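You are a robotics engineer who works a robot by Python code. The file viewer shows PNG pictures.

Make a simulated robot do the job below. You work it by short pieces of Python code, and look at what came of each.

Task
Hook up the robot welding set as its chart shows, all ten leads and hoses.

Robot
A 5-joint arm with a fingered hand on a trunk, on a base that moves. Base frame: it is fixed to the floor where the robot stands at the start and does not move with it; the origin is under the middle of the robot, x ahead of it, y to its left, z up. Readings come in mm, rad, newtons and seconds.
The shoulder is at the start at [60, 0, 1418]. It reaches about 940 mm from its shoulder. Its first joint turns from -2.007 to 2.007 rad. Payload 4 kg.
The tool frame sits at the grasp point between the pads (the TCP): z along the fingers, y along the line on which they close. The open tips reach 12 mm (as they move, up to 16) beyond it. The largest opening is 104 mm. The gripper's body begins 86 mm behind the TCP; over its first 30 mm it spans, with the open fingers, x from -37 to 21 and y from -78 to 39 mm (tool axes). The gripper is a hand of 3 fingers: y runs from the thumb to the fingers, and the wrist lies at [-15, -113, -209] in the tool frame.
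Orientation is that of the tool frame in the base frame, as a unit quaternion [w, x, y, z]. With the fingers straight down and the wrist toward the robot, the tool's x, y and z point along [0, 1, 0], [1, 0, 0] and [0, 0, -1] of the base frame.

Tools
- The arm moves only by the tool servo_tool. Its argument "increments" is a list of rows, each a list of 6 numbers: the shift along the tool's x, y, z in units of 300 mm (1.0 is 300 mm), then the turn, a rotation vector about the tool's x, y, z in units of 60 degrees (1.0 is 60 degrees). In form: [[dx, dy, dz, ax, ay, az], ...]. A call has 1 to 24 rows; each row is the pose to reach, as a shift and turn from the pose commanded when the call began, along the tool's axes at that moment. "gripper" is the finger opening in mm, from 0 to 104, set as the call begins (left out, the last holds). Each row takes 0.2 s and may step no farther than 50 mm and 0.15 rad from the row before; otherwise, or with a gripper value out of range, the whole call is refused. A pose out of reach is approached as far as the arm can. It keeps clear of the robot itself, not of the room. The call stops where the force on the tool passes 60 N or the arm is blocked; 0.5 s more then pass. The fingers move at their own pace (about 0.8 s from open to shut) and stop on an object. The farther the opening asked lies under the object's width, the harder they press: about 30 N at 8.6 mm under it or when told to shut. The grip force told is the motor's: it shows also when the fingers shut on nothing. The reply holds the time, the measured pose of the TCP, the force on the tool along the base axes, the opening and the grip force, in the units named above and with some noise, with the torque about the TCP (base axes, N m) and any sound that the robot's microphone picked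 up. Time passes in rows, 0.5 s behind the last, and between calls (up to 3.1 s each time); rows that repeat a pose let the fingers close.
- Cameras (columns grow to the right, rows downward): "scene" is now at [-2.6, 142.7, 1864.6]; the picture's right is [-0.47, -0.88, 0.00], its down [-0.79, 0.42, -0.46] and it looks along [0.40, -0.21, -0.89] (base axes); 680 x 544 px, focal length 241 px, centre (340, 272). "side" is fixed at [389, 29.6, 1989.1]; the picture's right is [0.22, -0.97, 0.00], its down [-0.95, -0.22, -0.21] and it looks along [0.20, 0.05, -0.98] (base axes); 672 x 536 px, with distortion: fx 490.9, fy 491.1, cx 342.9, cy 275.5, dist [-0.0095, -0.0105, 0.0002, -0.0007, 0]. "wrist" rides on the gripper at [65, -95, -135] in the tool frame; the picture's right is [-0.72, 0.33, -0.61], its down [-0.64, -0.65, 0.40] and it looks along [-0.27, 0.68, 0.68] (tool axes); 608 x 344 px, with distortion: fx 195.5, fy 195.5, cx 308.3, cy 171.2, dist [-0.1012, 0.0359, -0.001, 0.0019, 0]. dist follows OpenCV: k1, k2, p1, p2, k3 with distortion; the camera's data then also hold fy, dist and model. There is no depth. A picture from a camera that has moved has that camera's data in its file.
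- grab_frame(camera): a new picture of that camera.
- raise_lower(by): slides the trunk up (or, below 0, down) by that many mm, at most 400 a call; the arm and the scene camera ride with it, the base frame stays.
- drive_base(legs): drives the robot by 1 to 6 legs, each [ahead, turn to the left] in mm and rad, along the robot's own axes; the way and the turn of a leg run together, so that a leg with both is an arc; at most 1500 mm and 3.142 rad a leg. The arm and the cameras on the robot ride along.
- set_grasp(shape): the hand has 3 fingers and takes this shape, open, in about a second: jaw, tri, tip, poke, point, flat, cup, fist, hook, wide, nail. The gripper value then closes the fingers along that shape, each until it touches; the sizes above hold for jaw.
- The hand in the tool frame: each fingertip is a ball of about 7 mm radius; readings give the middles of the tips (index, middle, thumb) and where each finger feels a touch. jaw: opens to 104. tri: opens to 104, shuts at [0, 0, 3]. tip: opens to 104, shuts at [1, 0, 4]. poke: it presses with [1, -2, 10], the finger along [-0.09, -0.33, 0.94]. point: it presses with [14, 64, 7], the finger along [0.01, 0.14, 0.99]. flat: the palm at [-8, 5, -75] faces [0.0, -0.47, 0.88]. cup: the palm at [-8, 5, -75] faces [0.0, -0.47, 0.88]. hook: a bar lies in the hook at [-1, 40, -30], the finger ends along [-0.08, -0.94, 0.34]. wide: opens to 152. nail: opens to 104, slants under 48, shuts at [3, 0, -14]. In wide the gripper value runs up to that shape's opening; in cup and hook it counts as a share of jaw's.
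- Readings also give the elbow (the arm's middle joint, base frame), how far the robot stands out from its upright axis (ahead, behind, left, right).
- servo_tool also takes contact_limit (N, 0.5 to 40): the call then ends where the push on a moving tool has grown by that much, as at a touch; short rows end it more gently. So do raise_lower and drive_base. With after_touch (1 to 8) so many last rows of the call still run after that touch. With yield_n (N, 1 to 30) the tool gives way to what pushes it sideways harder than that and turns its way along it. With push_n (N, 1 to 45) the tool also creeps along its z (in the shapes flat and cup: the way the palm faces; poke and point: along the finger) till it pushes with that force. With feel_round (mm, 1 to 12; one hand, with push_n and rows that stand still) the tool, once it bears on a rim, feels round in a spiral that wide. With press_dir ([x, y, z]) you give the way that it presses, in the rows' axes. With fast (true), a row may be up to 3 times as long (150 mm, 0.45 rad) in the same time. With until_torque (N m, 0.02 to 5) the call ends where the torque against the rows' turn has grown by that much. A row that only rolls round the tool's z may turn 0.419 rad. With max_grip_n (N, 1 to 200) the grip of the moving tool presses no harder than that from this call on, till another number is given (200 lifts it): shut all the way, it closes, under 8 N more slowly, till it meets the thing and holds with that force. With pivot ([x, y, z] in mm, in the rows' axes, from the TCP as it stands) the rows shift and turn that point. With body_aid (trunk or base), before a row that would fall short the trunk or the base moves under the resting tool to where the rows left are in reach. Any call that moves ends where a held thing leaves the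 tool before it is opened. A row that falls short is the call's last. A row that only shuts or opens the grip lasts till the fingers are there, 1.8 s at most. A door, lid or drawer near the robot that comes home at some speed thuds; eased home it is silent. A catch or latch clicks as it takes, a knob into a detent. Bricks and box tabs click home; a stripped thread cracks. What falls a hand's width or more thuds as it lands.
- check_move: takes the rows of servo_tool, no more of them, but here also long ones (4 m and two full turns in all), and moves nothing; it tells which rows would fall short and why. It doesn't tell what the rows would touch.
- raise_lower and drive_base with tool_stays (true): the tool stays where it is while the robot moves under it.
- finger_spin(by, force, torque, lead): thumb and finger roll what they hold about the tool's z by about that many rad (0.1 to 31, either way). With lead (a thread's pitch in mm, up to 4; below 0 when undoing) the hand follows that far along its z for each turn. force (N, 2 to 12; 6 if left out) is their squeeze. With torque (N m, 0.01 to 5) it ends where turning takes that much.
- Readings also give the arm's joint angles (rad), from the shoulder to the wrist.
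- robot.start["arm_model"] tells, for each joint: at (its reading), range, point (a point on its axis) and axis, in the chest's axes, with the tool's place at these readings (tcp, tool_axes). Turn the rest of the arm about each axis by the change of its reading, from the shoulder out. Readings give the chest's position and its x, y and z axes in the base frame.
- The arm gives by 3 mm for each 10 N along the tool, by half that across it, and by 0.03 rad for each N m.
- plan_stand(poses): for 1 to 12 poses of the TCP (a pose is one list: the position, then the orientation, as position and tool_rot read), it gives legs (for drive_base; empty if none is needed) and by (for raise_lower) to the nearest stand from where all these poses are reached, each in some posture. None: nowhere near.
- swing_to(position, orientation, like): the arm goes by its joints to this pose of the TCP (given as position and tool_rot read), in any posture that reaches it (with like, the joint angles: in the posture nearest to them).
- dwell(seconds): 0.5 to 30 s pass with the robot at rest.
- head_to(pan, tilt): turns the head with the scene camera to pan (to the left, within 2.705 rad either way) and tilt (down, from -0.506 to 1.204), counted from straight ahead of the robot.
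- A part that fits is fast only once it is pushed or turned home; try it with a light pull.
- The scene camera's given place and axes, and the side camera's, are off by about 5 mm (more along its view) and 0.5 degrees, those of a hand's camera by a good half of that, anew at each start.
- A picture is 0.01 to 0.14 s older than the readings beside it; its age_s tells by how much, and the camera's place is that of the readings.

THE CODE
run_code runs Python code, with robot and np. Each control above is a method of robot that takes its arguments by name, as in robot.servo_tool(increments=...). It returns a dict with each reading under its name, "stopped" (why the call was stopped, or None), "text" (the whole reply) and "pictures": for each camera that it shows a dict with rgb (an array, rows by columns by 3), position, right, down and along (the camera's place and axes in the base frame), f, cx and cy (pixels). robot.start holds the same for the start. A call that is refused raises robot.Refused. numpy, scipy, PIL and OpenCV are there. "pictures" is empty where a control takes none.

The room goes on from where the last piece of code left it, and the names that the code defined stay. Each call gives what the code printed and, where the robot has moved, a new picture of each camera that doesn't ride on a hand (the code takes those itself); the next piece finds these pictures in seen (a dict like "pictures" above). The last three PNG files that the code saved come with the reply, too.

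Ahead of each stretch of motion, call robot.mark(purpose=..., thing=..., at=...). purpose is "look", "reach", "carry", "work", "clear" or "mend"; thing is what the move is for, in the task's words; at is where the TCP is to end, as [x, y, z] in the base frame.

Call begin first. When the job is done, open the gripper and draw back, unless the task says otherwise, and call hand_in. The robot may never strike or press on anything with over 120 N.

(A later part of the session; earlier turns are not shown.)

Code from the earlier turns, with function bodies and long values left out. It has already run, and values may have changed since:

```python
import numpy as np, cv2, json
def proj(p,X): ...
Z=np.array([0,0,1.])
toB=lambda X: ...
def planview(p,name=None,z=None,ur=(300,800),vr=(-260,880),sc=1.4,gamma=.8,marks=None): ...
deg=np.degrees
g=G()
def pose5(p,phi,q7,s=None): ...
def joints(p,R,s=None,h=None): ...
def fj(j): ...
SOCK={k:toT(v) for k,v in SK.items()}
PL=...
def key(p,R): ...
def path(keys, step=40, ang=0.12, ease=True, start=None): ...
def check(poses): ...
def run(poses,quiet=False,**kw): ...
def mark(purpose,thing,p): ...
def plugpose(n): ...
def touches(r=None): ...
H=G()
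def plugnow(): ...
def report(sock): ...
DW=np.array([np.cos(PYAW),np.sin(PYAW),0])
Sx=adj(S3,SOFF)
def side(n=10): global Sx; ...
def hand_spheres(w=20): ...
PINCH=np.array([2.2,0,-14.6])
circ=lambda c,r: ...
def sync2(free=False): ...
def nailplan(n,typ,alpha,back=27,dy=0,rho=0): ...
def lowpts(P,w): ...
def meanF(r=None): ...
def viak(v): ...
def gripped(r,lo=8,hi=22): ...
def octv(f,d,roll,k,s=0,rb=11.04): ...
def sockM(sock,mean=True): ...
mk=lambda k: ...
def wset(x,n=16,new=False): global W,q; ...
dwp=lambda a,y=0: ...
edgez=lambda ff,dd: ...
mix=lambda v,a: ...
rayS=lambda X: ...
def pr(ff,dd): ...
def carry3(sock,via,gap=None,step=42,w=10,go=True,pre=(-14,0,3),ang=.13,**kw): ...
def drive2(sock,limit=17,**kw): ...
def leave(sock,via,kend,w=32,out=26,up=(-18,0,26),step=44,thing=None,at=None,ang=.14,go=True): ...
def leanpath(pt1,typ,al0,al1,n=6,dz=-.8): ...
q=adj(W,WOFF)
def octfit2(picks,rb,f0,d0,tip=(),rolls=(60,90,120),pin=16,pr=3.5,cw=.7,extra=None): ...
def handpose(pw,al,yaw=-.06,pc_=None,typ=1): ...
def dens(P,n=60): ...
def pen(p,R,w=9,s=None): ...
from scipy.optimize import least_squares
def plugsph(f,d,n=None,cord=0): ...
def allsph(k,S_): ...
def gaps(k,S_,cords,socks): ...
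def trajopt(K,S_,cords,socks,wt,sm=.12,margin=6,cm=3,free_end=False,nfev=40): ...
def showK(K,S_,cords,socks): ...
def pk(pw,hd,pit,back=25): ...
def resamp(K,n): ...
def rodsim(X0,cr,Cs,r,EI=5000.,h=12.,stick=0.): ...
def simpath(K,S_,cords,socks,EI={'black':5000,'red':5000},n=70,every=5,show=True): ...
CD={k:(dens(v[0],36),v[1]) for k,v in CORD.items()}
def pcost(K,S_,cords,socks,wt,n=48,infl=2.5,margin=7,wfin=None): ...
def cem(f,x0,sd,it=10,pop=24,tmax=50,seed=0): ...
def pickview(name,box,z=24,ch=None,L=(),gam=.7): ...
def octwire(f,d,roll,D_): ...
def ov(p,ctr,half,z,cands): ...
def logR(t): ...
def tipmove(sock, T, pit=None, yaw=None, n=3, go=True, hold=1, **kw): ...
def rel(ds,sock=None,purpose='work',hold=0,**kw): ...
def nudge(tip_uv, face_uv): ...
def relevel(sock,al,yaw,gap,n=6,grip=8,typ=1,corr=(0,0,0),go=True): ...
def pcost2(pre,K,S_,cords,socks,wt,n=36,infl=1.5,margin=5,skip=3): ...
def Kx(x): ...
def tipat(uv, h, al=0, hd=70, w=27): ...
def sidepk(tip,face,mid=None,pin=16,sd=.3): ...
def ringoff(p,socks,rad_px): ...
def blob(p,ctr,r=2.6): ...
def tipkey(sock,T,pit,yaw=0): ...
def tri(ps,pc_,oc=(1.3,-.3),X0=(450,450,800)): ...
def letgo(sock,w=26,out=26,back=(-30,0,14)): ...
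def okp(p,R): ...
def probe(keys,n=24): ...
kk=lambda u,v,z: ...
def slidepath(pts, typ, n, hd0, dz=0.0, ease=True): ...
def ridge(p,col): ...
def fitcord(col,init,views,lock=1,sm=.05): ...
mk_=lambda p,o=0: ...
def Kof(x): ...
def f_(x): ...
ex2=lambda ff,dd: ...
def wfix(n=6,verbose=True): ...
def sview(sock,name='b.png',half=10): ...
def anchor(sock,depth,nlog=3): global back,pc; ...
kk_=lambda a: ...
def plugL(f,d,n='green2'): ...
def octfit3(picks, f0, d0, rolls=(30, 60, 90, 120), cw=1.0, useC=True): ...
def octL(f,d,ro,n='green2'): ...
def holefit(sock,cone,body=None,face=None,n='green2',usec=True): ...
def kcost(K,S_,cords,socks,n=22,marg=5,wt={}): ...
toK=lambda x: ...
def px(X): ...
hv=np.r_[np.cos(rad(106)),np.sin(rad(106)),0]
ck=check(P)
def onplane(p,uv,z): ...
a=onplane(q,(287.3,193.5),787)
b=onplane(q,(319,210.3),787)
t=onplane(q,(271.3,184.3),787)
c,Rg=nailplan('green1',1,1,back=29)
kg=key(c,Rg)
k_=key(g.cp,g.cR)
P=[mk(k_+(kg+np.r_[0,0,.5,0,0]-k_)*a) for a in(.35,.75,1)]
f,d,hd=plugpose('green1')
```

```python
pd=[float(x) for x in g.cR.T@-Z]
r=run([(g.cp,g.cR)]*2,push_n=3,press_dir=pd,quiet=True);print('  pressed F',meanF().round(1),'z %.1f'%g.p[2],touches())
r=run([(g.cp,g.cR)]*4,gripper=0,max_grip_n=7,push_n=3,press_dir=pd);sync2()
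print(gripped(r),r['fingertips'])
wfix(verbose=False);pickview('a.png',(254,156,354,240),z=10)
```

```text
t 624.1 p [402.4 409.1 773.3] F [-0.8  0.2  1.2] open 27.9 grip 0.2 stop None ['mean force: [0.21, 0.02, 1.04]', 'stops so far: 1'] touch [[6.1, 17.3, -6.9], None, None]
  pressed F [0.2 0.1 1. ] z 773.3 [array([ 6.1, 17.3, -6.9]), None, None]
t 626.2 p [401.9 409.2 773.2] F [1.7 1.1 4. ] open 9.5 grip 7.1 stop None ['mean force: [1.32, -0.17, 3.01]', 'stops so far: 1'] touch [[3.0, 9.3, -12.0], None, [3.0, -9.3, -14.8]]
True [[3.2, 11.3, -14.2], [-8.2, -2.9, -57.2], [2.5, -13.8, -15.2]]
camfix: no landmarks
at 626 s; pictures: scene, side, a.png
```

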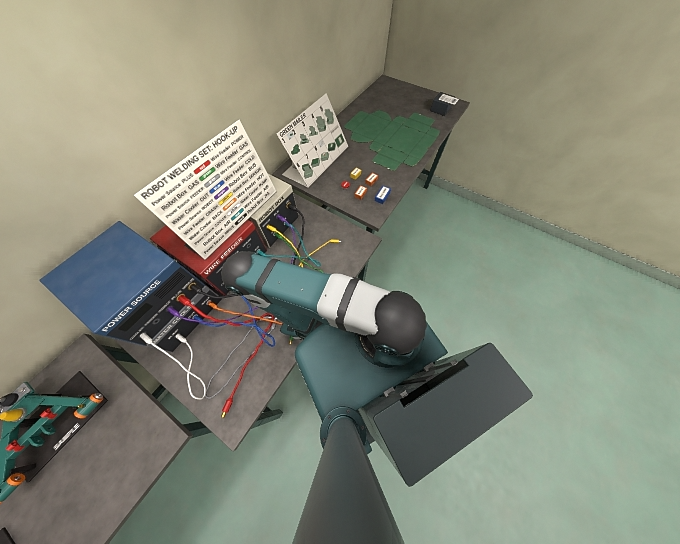

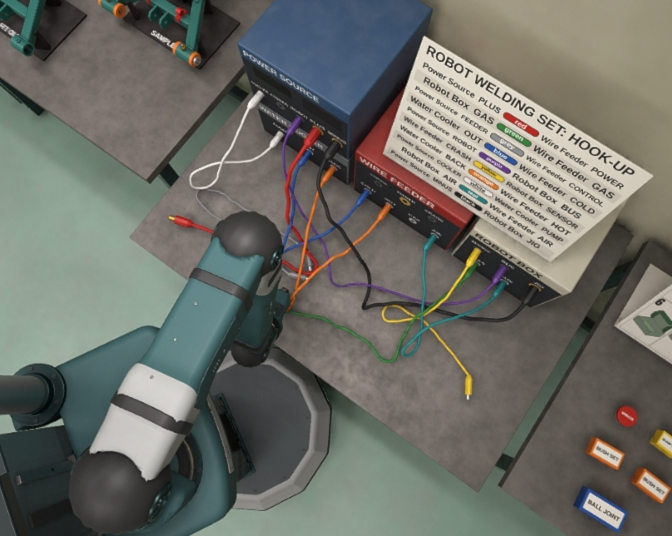

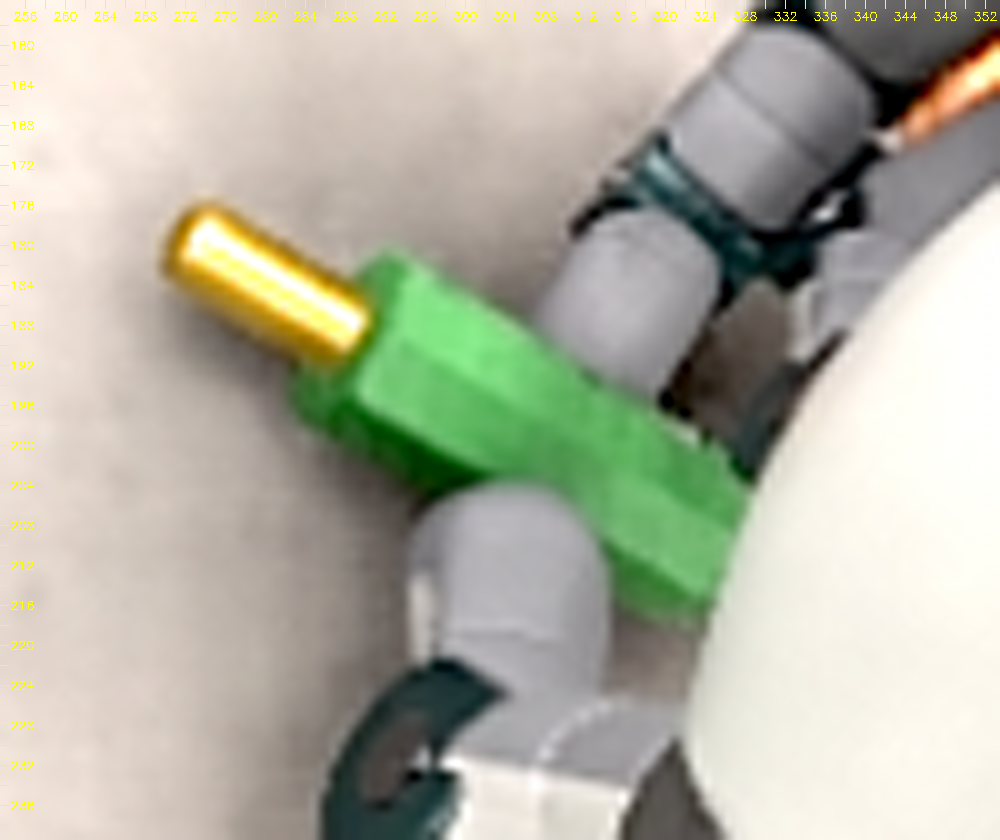

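```python
p0=(g.cp+g.cR@PINCH)[:2];print(p0,g.cp[2])
P=slidepath([(p0[0],p0[1],1),(388,404,7),(378,392,14),(376,376,21)],1,7,100,dz=.3)
print(check(P)[:25],lowpts(P,10))
mark('carry','green lead',P[-1][0]);r=run(P)
wfix(verbose=False);pickview('a.png',(254,156,354,240),z=10);side(8);planview(Sx,'b.png',ur=(300,700),vr=(0,600),sc=2)
```

```text
[403.48  410.833] 772.0987586835429
headings [98, 94, 88, 81, 75, 70, 68]
every row is in reach
fin [1, 1, 1, 1, 1, 1, 1]
t 628.0 p [376.2 381.  774.6] F [ 0.3 -1.  -0.1] open 9.1 grip 6.5 stop None ['stops so far: 1'] touch [[1.5, 7.8, -14.5], None, [3.1, -8.7, -14.2]]
   off [-1.   2.  -0.4] [ 0.07 -0.01  0.04]
camfix: no landmarks
at 629 s; pictures: scene, side, a.png, b.png
```

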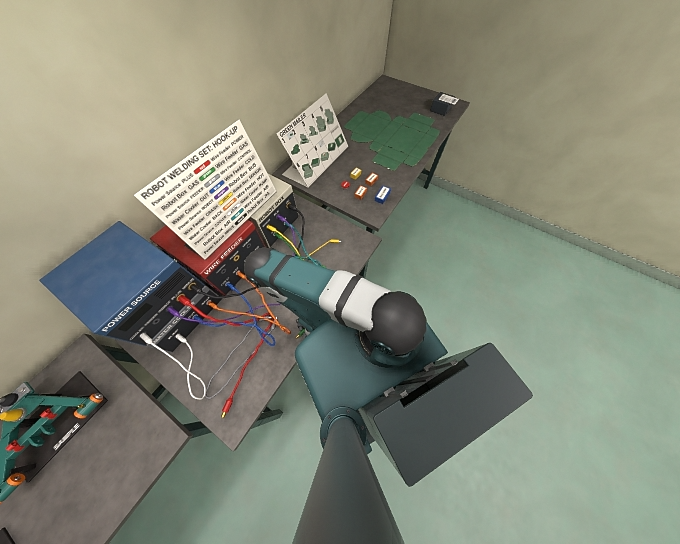

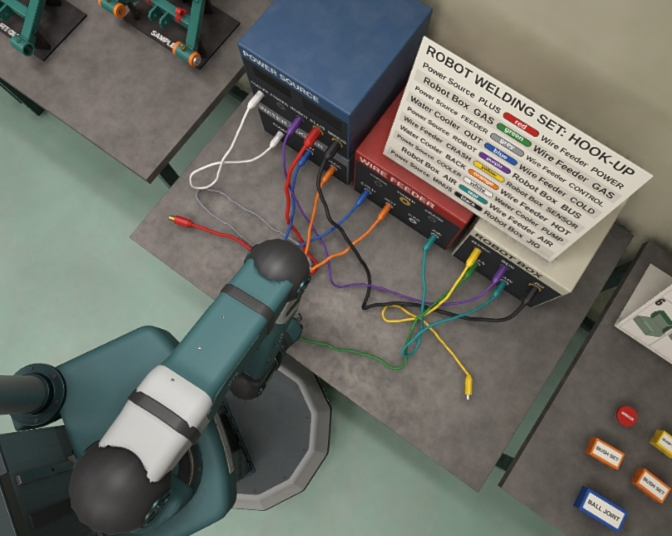

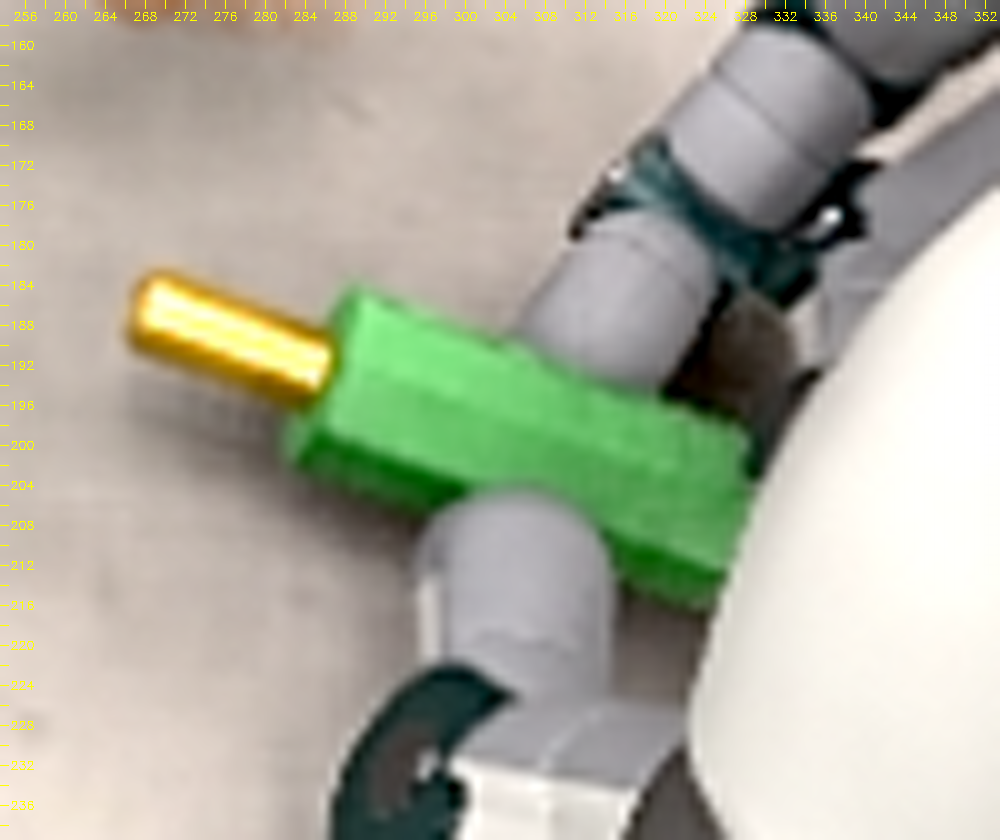

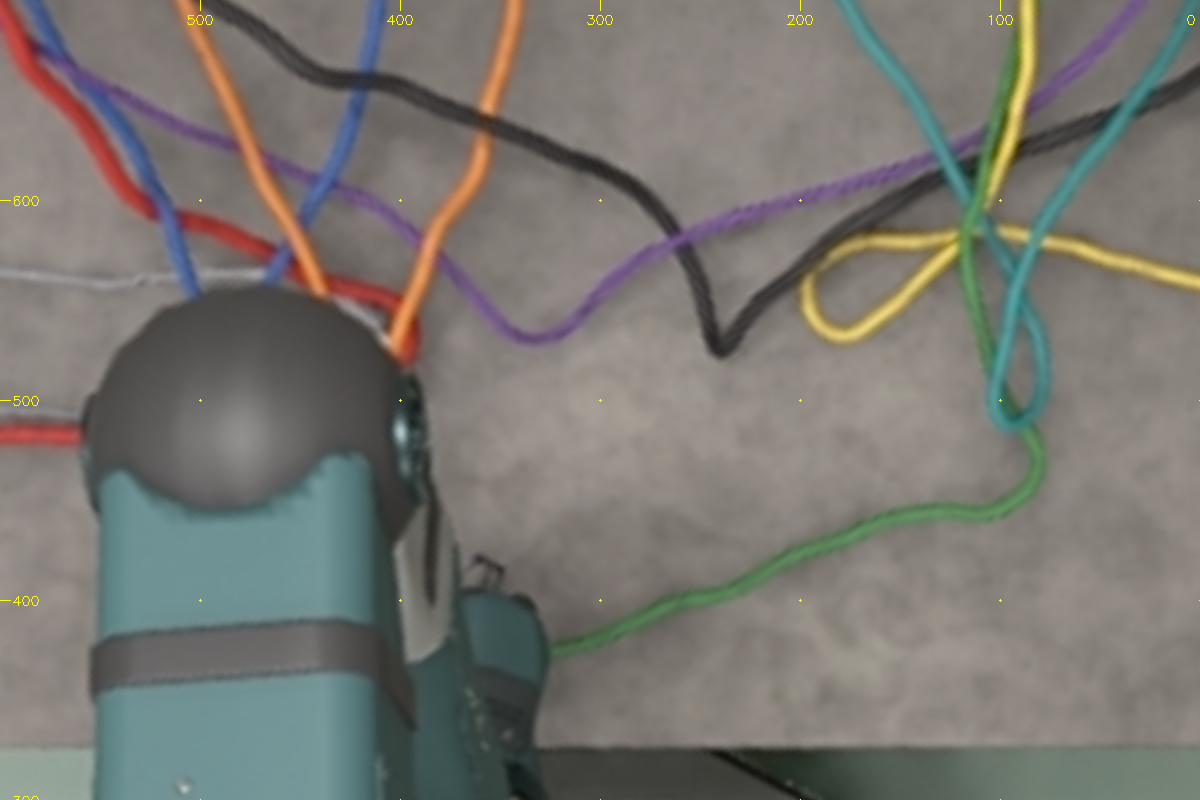

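```python
def liftup(lift=(3,11,24,42),drift=(0,0,0),grip=200):
    c0=g.cp.copy();k=key(g.cp,g.cR)
    P=[c0-Z*1.,c0-Z*1.]+[c0+Z*h+np.array(drift)*(h/lift[-1])**2 for h in lift];P=[(p_,pose5(p_,k[3],k[4])) for p_ in P]
    mark('carry',H.n.rstrip('12')+' lead',P[-1][0]);r=run(P,gripper=0,max_grip_n=grip);print(r['fingertips']);return r
r=liftup(lift=(3,11,24,42,56),drift=(14,-22,0),grip=22)
wfix(16,verbose=False);pickview('a.png',(260,170,336,226),z=14)
```

```text
t 631.0 p [389.2 356.7 831.5] F [ 0.4  0.5 -0.4] open 7.6 grip 21.9 stop None ['stops so far: 1'] touch [[2.7, 5.7, -14.6], None, [1.7, -7.8, -14.7]]
   off [-2.  -0.3  0.5] [-0.07  0.03 -0.09]
[[3.4, 10.3, -12.6], [-8.7, -3.2, -58.9], [1.4, -13.0, -16.1]]
camfix: no landmarks
at 631 s; pictures: scene, side, a.png
```

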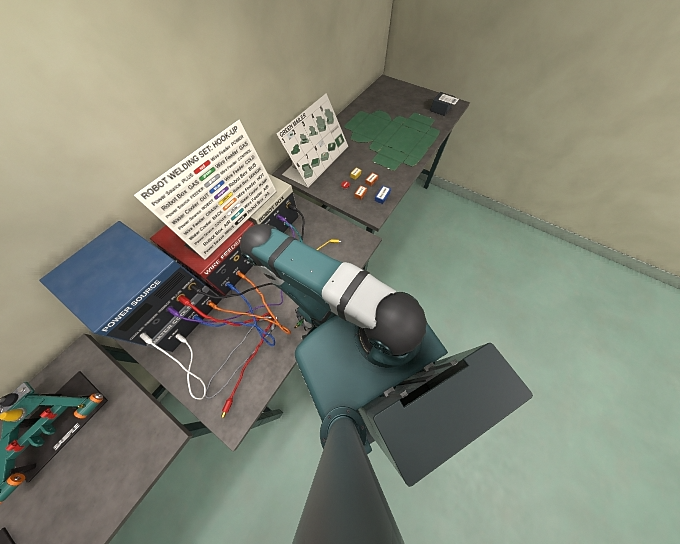

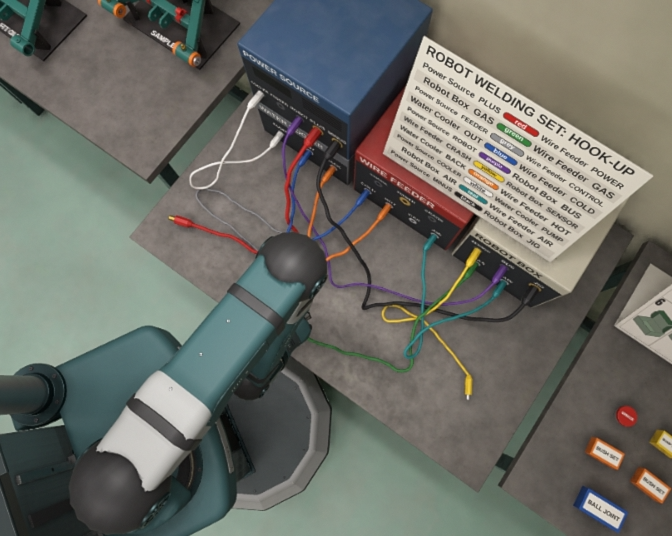

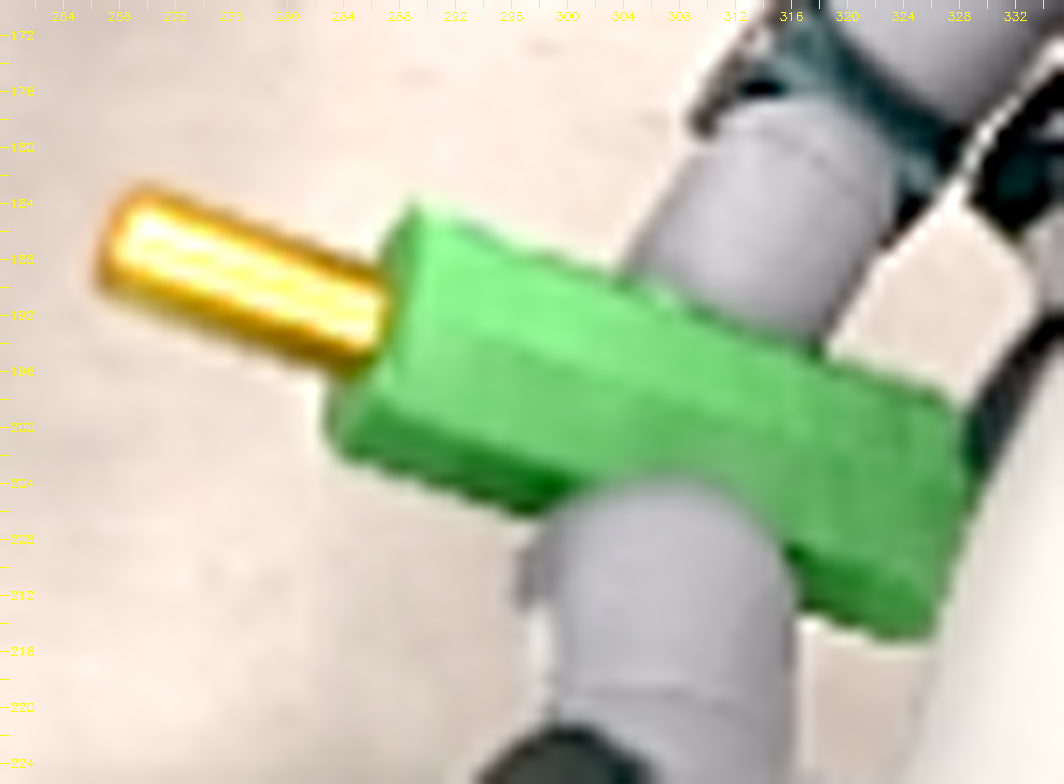

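```python
Rprev=P[-1][1];nt=Rprev.T@Z
def onhandplane(uv,h=787-774.6):
    o=least_squares(lambda x:np.r_[proj(q,toB(g.p+g.R@x)).ravel()-uv,x@nt-h],[10,0,-10]);return o.x
ft=onhandplane((286,192.7));tt=onhandplane((267.8,186.3));bt=onhandplane((320.5,205.3));dt=(tt-bt)/np.linalg.norm(tt-bt)
print(ft.round(1),tt.round(1),dt.round(3),np.linalg.norm(tt-ft),deg(np.arcsin(dt[2])))
m=np.mean([touches()[0],touches()[2]],0);print('back',(ft-m)@dt,'off',((m-ft)-((m-ft)@dt)*dt).round(1))
ff,dd=octfit2([(0,0,(289,184.2)),(1,0,(287.8,191)),(2,0,(286,198.3)),(3,0,(283.7,202)),(0,None,(312,193)),(2,None,(298,202.3)),(3,None,(297,206.3))],7.5,g.p+g.R@ft,g.R@dt,tip=(267.8,186.3),rolls=(0,40,80,120,160))
ff2,dd2=octfit2([(0,0,(289,184.2)),(-1,0,(287.8,191)),(-2,0,(286,198.3)),(-3,0,(283.7,202)),(0,None,(312,193)),(-2,None,(298,202.3)),(-3,None,(297,206.3))],7.5,g.p+g.R@ft,g.R@dt,tip=(267.8,186.3),rolls=(0,40,80,120,160))
```

```text
[22.3 -2.6 -4.7] [37.1 -5.2  0.9] [ 0.923 -0.149  0.354] 15.984590643152321 20.753165386372228
back 22.33598503609806 off [ 0.5 -1.8 -2. ]
cost 14.2 roll 65 sd [0.5 0.3 0.8 1.3 1.7 2. ] res [ 1.4  3.9  1.  -0.  -1.4 -1.3 -0.7 -1.1 -0.4  1.   0.9 -1.3  0.5 -0.5  0.2 -1. ]
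  in hand [23.4 -5.5 -8.7] [ 0.931 -0.213  0.297] alpha 17.3
cost 33.3 roll 3 sd [0.8 0.2 1.2 1.8 2.7 2.3] res [ 0.8  5.6 -0.8  0.5 -2.1 -2.9  0.5 -1.9 -1.7  2.1  1.6  1.1  1.3  0.1 -0.2 -2. ]
  in hand [22.3 -3.9 -6.7] [ 0.897 -0.125  0.424] alpha 25.1
at 631 s; pictures: none, as the robot has not moved
```

```python
ft=onhandplane((286,192.7),14.1);tt=onhandplane((267.8,186.3),14.1);bt=onhandplane((320.5,205.3),14.1);dt=(tt-bt)/np.linalg.norm(tt-bt);H.f=ft;H.d=dt;print(ft.round(1),dt.round(3))
for k,v in CD.items():print(k,v[0][::5].round().astype(int).tolist())
CD['orangeH']=(dens([(722,334,834),(680,337,832),(630,350,822),(585,378,815),(530,400,812),(485,412,810)],30),3.2)
G2=SOCK['WF_GAS'];S_=hand_spheres(8)
for pit in(8,12,15):
  for T in(-10,3):
    k=tipkey('WF_GAS',(T,0,0),pit);o=gaps(k,S_,CD,['WF_AIR','WF_HOT']);print(pit,T,fj(joints(*mk(k))),{n:(int(v.min()),int(np.unravel_index(v.argmin(),v.shape)[0])) for n,v in o.items() if v.min()<15})
for al,yw in((33,-.15),(36,-.15),(36,-.08),(40,-.15)):
    k=key(*handpose(G2-DW*22,al,yw));o=gaps(k,S_,CD,['WF_AIR','WF_HOT']);print(al,yw,{n:(int(v.min()),int(np.unravel_index(v.argmin(),v.shape)[0])) for n,v in o.items() if v.min()<15})
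```

```text
[22.9 -3.7 -6.3] [ 0.923 -0.149  0.354]
black [[722, -52, 914], [688, -42, 899], [667, -21, 872], [652, 7, 847], [636, 40, 833], [621, 76, 825], [607, 113, 819], [590, 148, 809], [570, 180, 798], [546, 211, 789]]
purple [[722, 28, 914], [687, 45, 902], [668, 76, 880], [656, 116, 856], [644, 154, 836], [627, 194, 822], [608, 230, 815], [588, 264, 807], [563, 294, 800], [529, 329, 786]]
yellow [[722, 98, 914], [672, 101, 908], [631, 105, 883], [603, 112, 855], [570, 128, 827], [546, 152, 805]]
tealR [[722, -2, 834], [683, 11, 838], [646, 32, 845], [614, 58, 846], [578, 82, 842], [539, 95, 832], [499, 99, 818]]
tealW [[722, 198, 834], [685, 179, 839], [644, 155, 843], [612, 134, 840], [576, 114, 839], [539, 91, 832], [503, 82, 819]]
8 -10 D621 r533 radial-8 j1 21 j2 1.51 j4 1.17 j6 0.12 roll102 pitch71 {'tealW': (7, 5), 'WF_AIR': (11, 5)}
8 3 D632 r546 radial-8 j1 21 j2 1.54 j4 1.10 j6 0.17 roll102 pitch71 {'tealW': (1, 5), 'WF_AIR': (0, 5), 'panel': (7, 33)}
12 -10 D614 r519 radial-8 j1 21 j2 1.52 j4 1.21 j6 0.01 roll102 pitch67 {'tealW': (7, 6), 'WF_AIR': (11, 5)}
12 3 D625 r532 radial-8 j1 21 j2 1.54 j4 1.14 j6 0.05 roll102 pitch67 {'tealW': (1, 5), 'WF_AIR': (0, 5)}
15 -10 D610 r509 radial-8 j1 21 j2 1.52 j4 1.23 j6 -0.08 roll102 pitch64 {'tealW': (7, 6), 'WF_AIR': (11, 5)}
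15 3 D621 r522 radial-8 j1 21 j2 1.55 j4 1.17 j6 -0.03 roll102 pitch64 {'tealW': (1, 6), 'WF_AIR': (1, 5)}
33 -0.15 {'tealW': (3, 5), 'WF_AIR': (0, 5), 'panel': (0, 33)}
36 -0.15 {'tealW': (3, 5), 'WF_AIR': (1, 5), 'panel': (8, 33)}
36 -0.08 {'tealW': (2, 5), 'WF_AIR': (0, 5), 'panel': (12, 18)}
40 -0.15 {'tealW': (5, 5), 'WF_AIR': (3, 5), 'panel': (10, 18)}
at 631 s; pictures: none, as the robot has not moved
```

```python
S_=np.vstack([hand_spheres(8),plugsph(H.f,H.d)])
ks=[pk((445,316,878),48,4,22),pk((540,280,893),22,9,22),pk((640,266,868),5,12,22),tipkey('WF_GAS',(-32,0,5),12),tipkey('WF_GAS',(-10,0,0),12)]
P=path(ks,step=36,ang=.12)
m={}
for p_ in P:
    for n,v in gaps(key(*p_),S_,CD,['WF_AIR','WF_HOT','WF_COLD']).items():m[n]=min(m.get(n,99),int(v.min()))
print(len(P),m,check(P)[:25])
mark('carry','green lead',P[-1][0]);r=run(P)
wfix(16);sync2(True);report('WF_GAS');print(r['fingertips'])
pickview('a.png',(236,160,336,230),z=11,L=[circ(G2,3.5),circ(G2,11.3)]+plugL(*plugnow()))
sview('WF_GAS','b.png',half=14)
```

```text
16 {'black': 76, 'purple': 24, 'yellow': 85, 'tealR': 99, 'tealW': 7, 'orangeH': 36, 'WF_AIR': 11, 'WF_HOT': 33, 'WF_COLD': 96, 'panel': 9, 'table': 27} every row is in reach
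fin
t 634.8 p [723.2 272.  817.7] F [-0.9  0.7  0.9] open 7.5 grip 21.2 stop None ['stops so far: 1'] touch [[4.7, 5.7, -12.8], None, [3.9, -8.7, -14.5]]
   off [-1.9  0.6  2.6] [0.04 0.18 0.03]
camfix2 pts 305 [0.77 1.69 1.28] sd [0.08 0.09 0.06] rms px 0.27 bias -0.16
tip-socket [-13.    1.8   1. ] face gap 28.6 yaw 0.0 pitch 11.8
[[3.4, 10.3, -12.6], [-8.7, -3.2, -58.9], [3.8, -13.3, -14.8]]
at 635 s; pictures: scene, side, a.png, b.png
```

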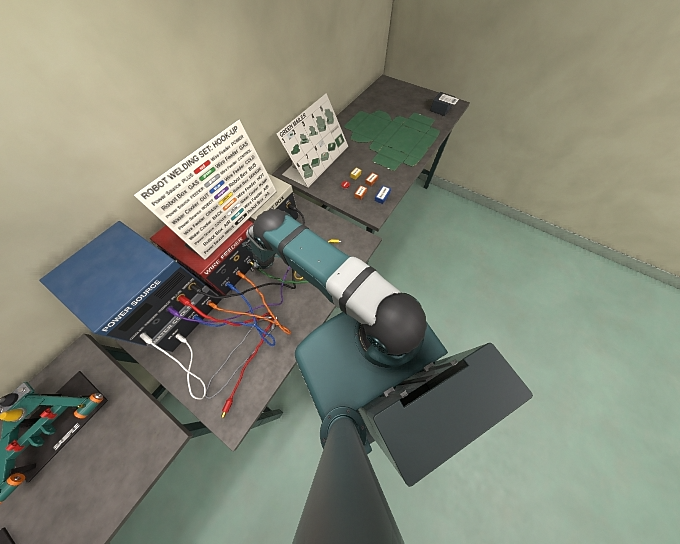

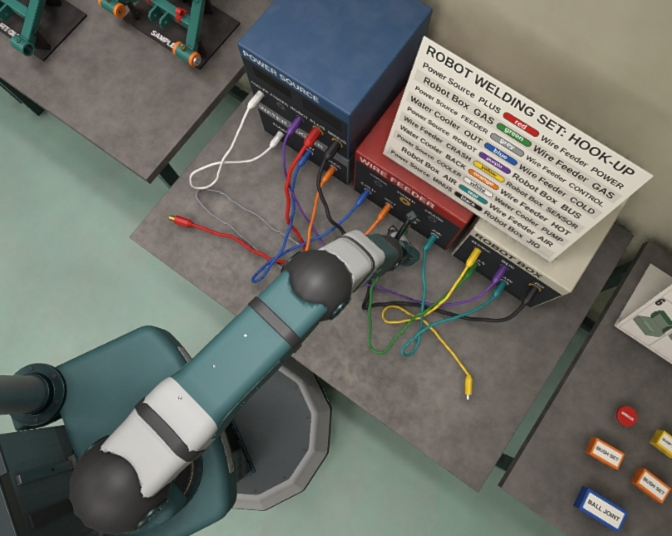

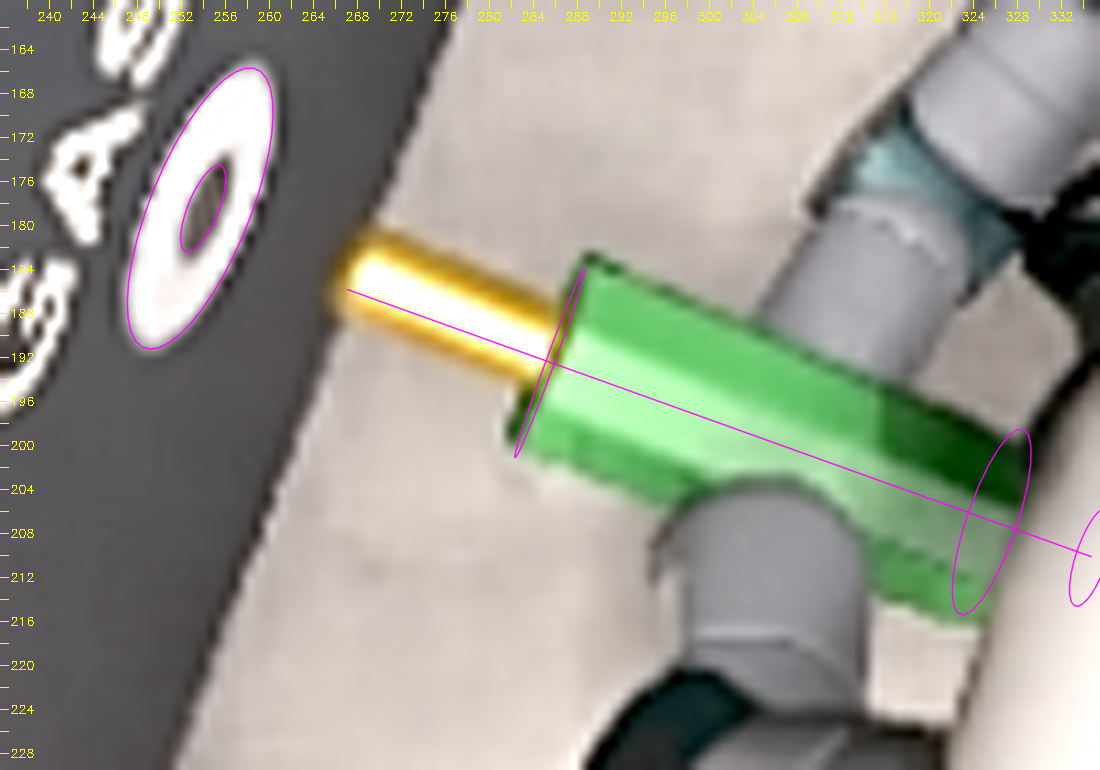

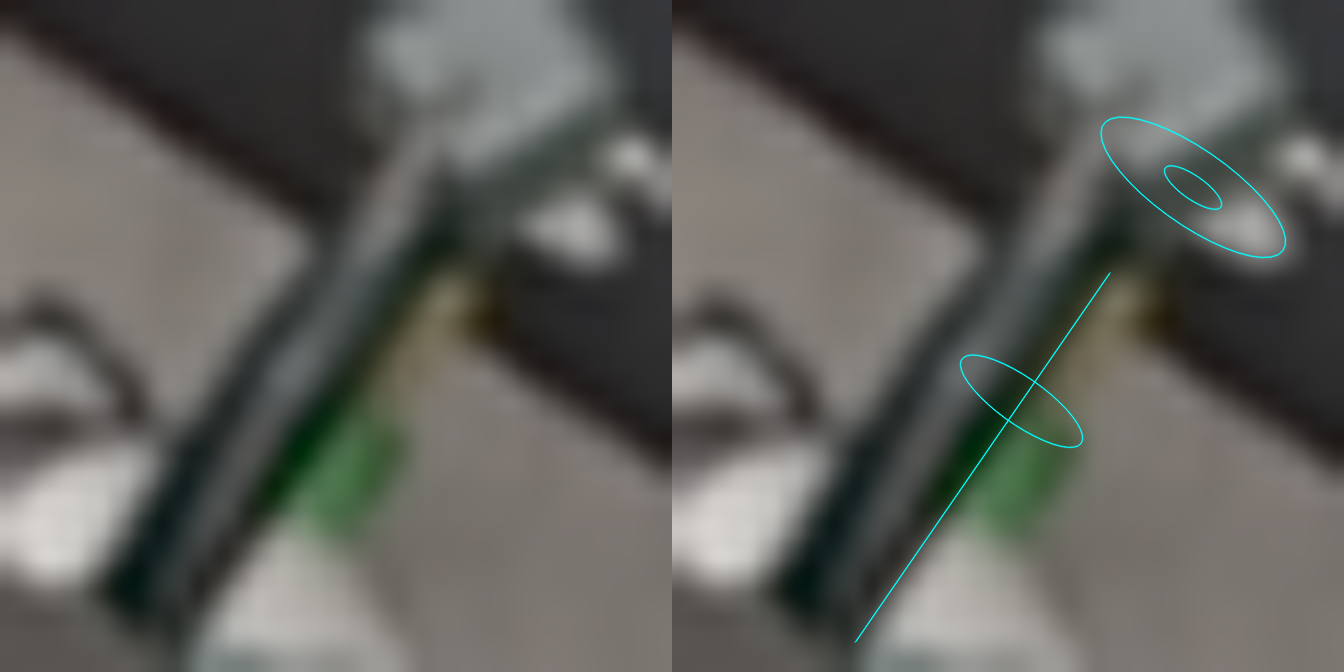

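```python
nudge((267.3,184.5),(285.6,191.2));report('WF_GAS')
f,d=plugnow();e=f+16*d-G2;print(e)
ds=[(4,-e[1]*.6,-e[2]*.6-.5),(8,-e[1],-e[2]-.5),(11,-e[1],-e[2]-.4)]
r=rel(ds,'WF_GAS',purpose='carry',hold=1)
pickview('a.png',(236,160,336,230),z=11,L=[circ(G2,3.5),circ(G2,11.3)]+plugL(*plugnow()))
```

```text
tip-socket [-12.7   0.7   1. ] face gap 28.4 yaw -0.1 pitch 11.9
[-12.723   0.717   0.971]
t 635.6 p [733.2 273.5 811.8] F [-0.5 -0.1 -0.1] open 7.5 grip 22.6 stop None ['stops so far: 1'] touch [[3.9, 6.1, -14.0], None, [3.0, -8.7, -13.7]]
   off [ 0.1  1.  -3. ] [0.01 0.21 0.09]
tip-socket [-1.4  0.1 -2.6] face gap 17.0 yaw 0.1 pitch 11.9
  F [-0.5 -0.1 -0.1] [ 0.01  0.01 -0.01] defl [ 0.3  0.  -2.1] [] [[3.4, 10.3, -12.6], [-8.7, -3.2, -58.9], [3.8, -13.3, -14.8]]
at 636 s; pictures: scene, side, a.png
```

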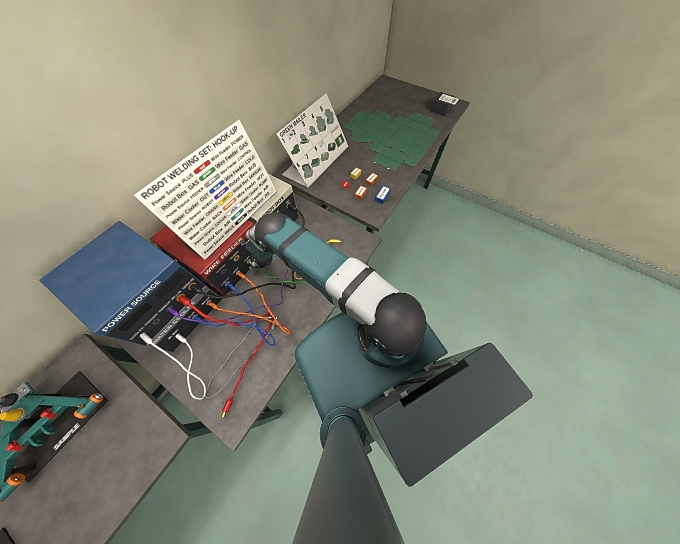

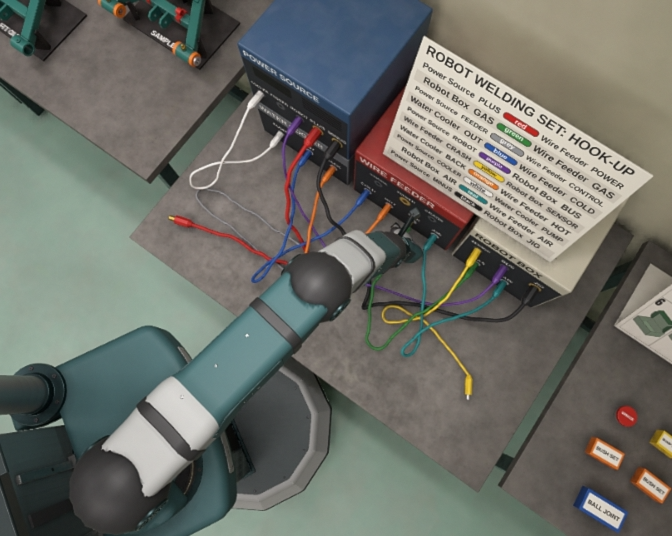

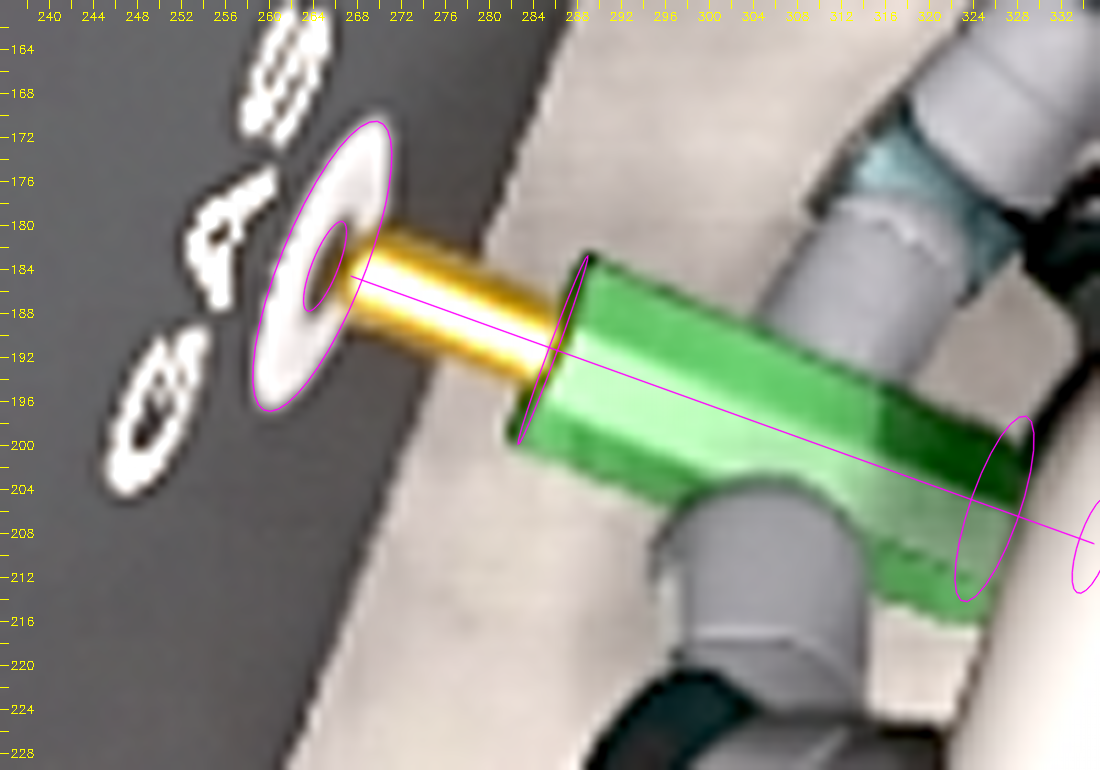

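```python
sync2(True)
r=rel([(0,-.1,1.4),(.3,-.1,2.3),(1.3,-.1,2.5),(2.6,-.1,2.7),(3.8,-.1,2.9),(5,-.1,3.1)],'WF_GAS',purpose='work',hold=1,contact_limit=3)
pickview('a.png',(236,160,336,230),z=11,L=[circ(G2,3.5),circ(G2,11.3)]+plugL(*plugnow()))
```

```text
t 637.2 p [735.5 271.8 816.4] F [-2.   0.2 -0.8] open 7.5 grip 22.2 stop stopped in row 6: the force on the tool changed by as much as was asked; the commanded pose now lies on the row's line, as far along as the tool got ['stops so far: 1'] touch [[4.1, 6.3, -14.3], None, [3.2, -8.7, -14.8]]
tip-socket [ 0.4 -0.5  0.4] face gap 15.3 yaw -0.1 pitch 12.0
  F [-2.   0.2 -0.8] [ 0.03  0.03 -0.03] defl [ 0.6 -0.5  0.3] [] [[3.4, 10.3, -12.6], [-8.7, -3.2, -58.9], [3.8, -13.3, -14.8]]
at 637 s; pictures: scene, side, a.png
```

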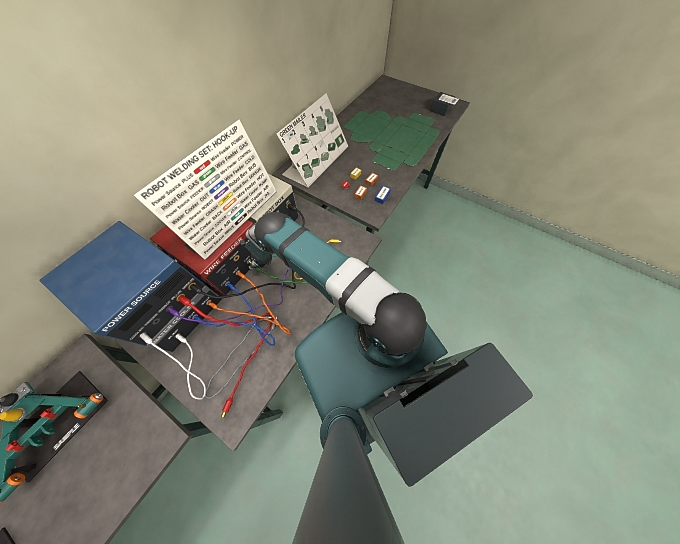

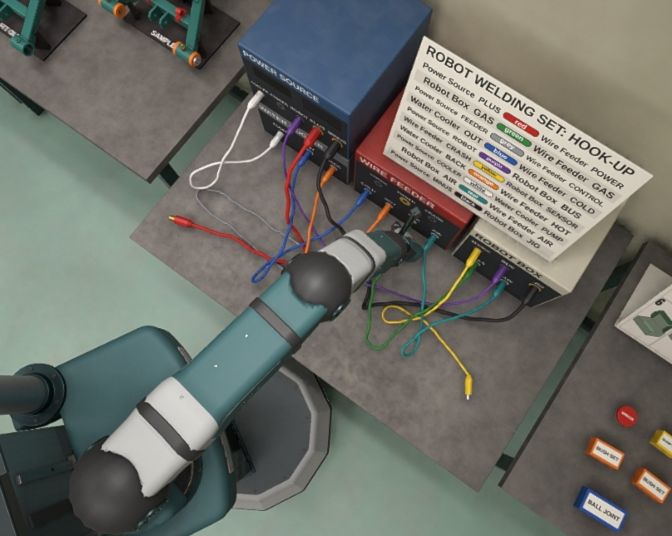

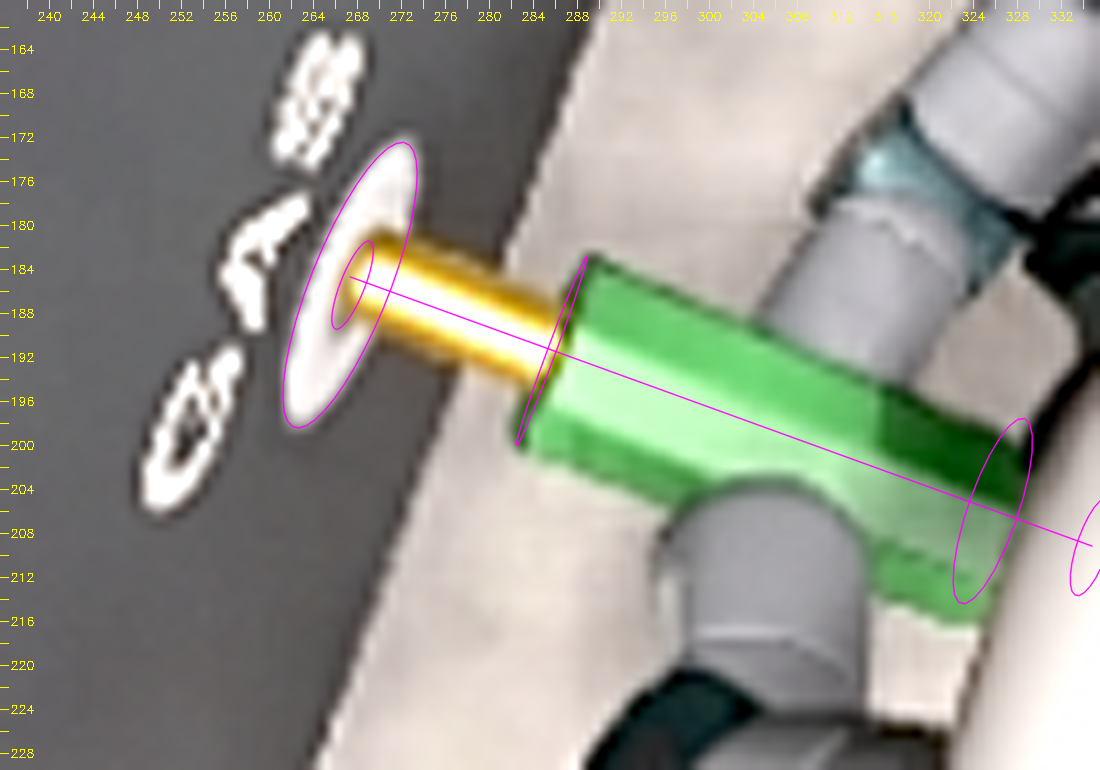

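```python
r=rel([(.2,.3,-.6),(.4,.5,-1.2),(.7,.5,-1.8)],'WF_GAS',purpose='work',hold=2)
pickview('a.png',(246,166,306,210),z=16,L=[circ(G2,3.5),circ(G2,11.3)]+plugL(*plugnow()))
```

```text
t 638.3 p [735.  272.1 815.2] F [-0.6  0.2 -0.5] open 7.5 grip 22.1 stop None ['mean force: [0.21, -0.17, -0.28]', 'stops so far: 1'] touch [[3.6, 5.4, -14.7], None, [2.6, -9.5, -15.0]]
   off [-0.3 -1.   1.8] [ 0.01  0.11 -0.09]
tip-socket [ 0.6 -0.2 -1.3] face gap 15.0 yaw -0.0 pitch 12.0
  F [ 0.3 -0.1 -0.3] [0.01 0.01 0.  ] defl [ 0.2 -0.8  0.5] [] [[3.4, 10.3, -12.6], [-8.7, -3.2, -58.9], [3.8, -13.3, -14.8]]
at 638 s; pictures: scene, side, a.png
```

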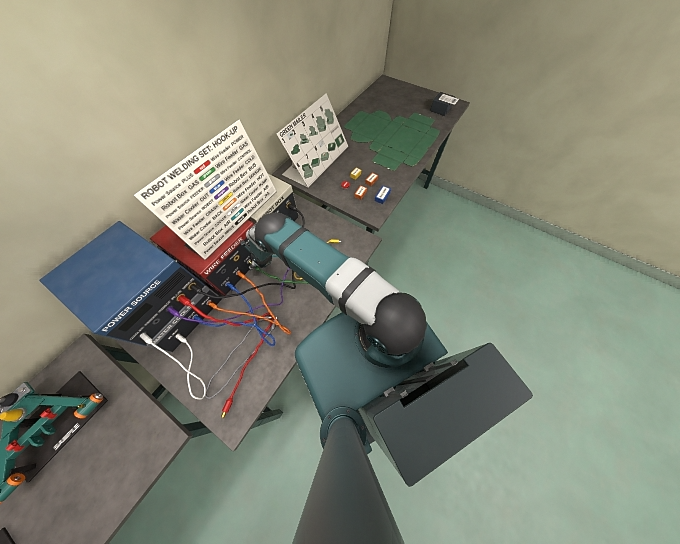

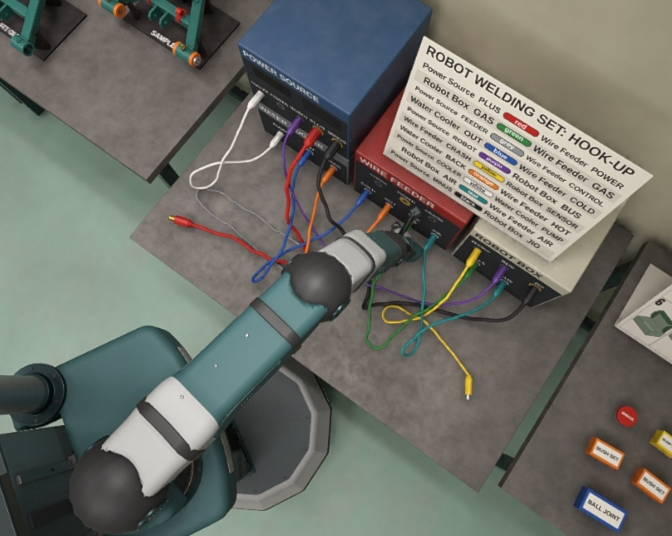

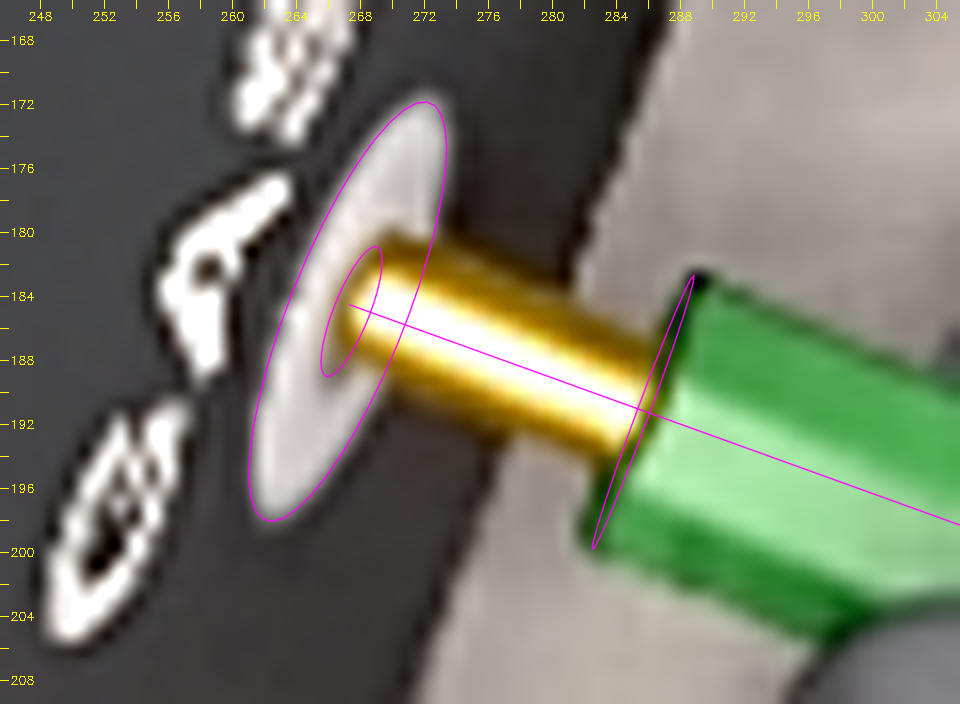

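```python
r=rel([(1,0,0),(2,.1,.1),(3,.1,.2),(3.8,.1,.3)],'WF_GAS',purpose='work',hold=2,contact_limit=3.5)
pickview('a.png',(246,166,306,210),z=16,L=[circ(G2,3.5),circ(G2,11.3)]+plugL(*plugnow()))
```

```text
t 639.7 p [739. 272. 813.] F [-3.1  0.4 -0.8] open 7.4 grip 22.3 stop None ['mean force: [-2.75, 1.89, 0.17]', 'stops so far: 1'] touch [[4.7, 5.9, -14.4], None, [2.5, -8.7, -14.7]]
   off [-0.1 -1.2 -0.7] [ 0.18 -0.03 -0.12]
tip-socket [ 3.5  0.4 -1.5] face gap 12.1 yaw -0.0 pitch 12.1
  F [-3.3  0.7  0.2] [-0.01 -0.02 -0.03] defl [-0.7 -0.3 -0.1] [] [[4.5, 10.2, -14.1], [-8.7, -3.2, -58.9], [2.0, -12.9, -15.3]]
at 640 s; pictures: scene, side, a.png
```

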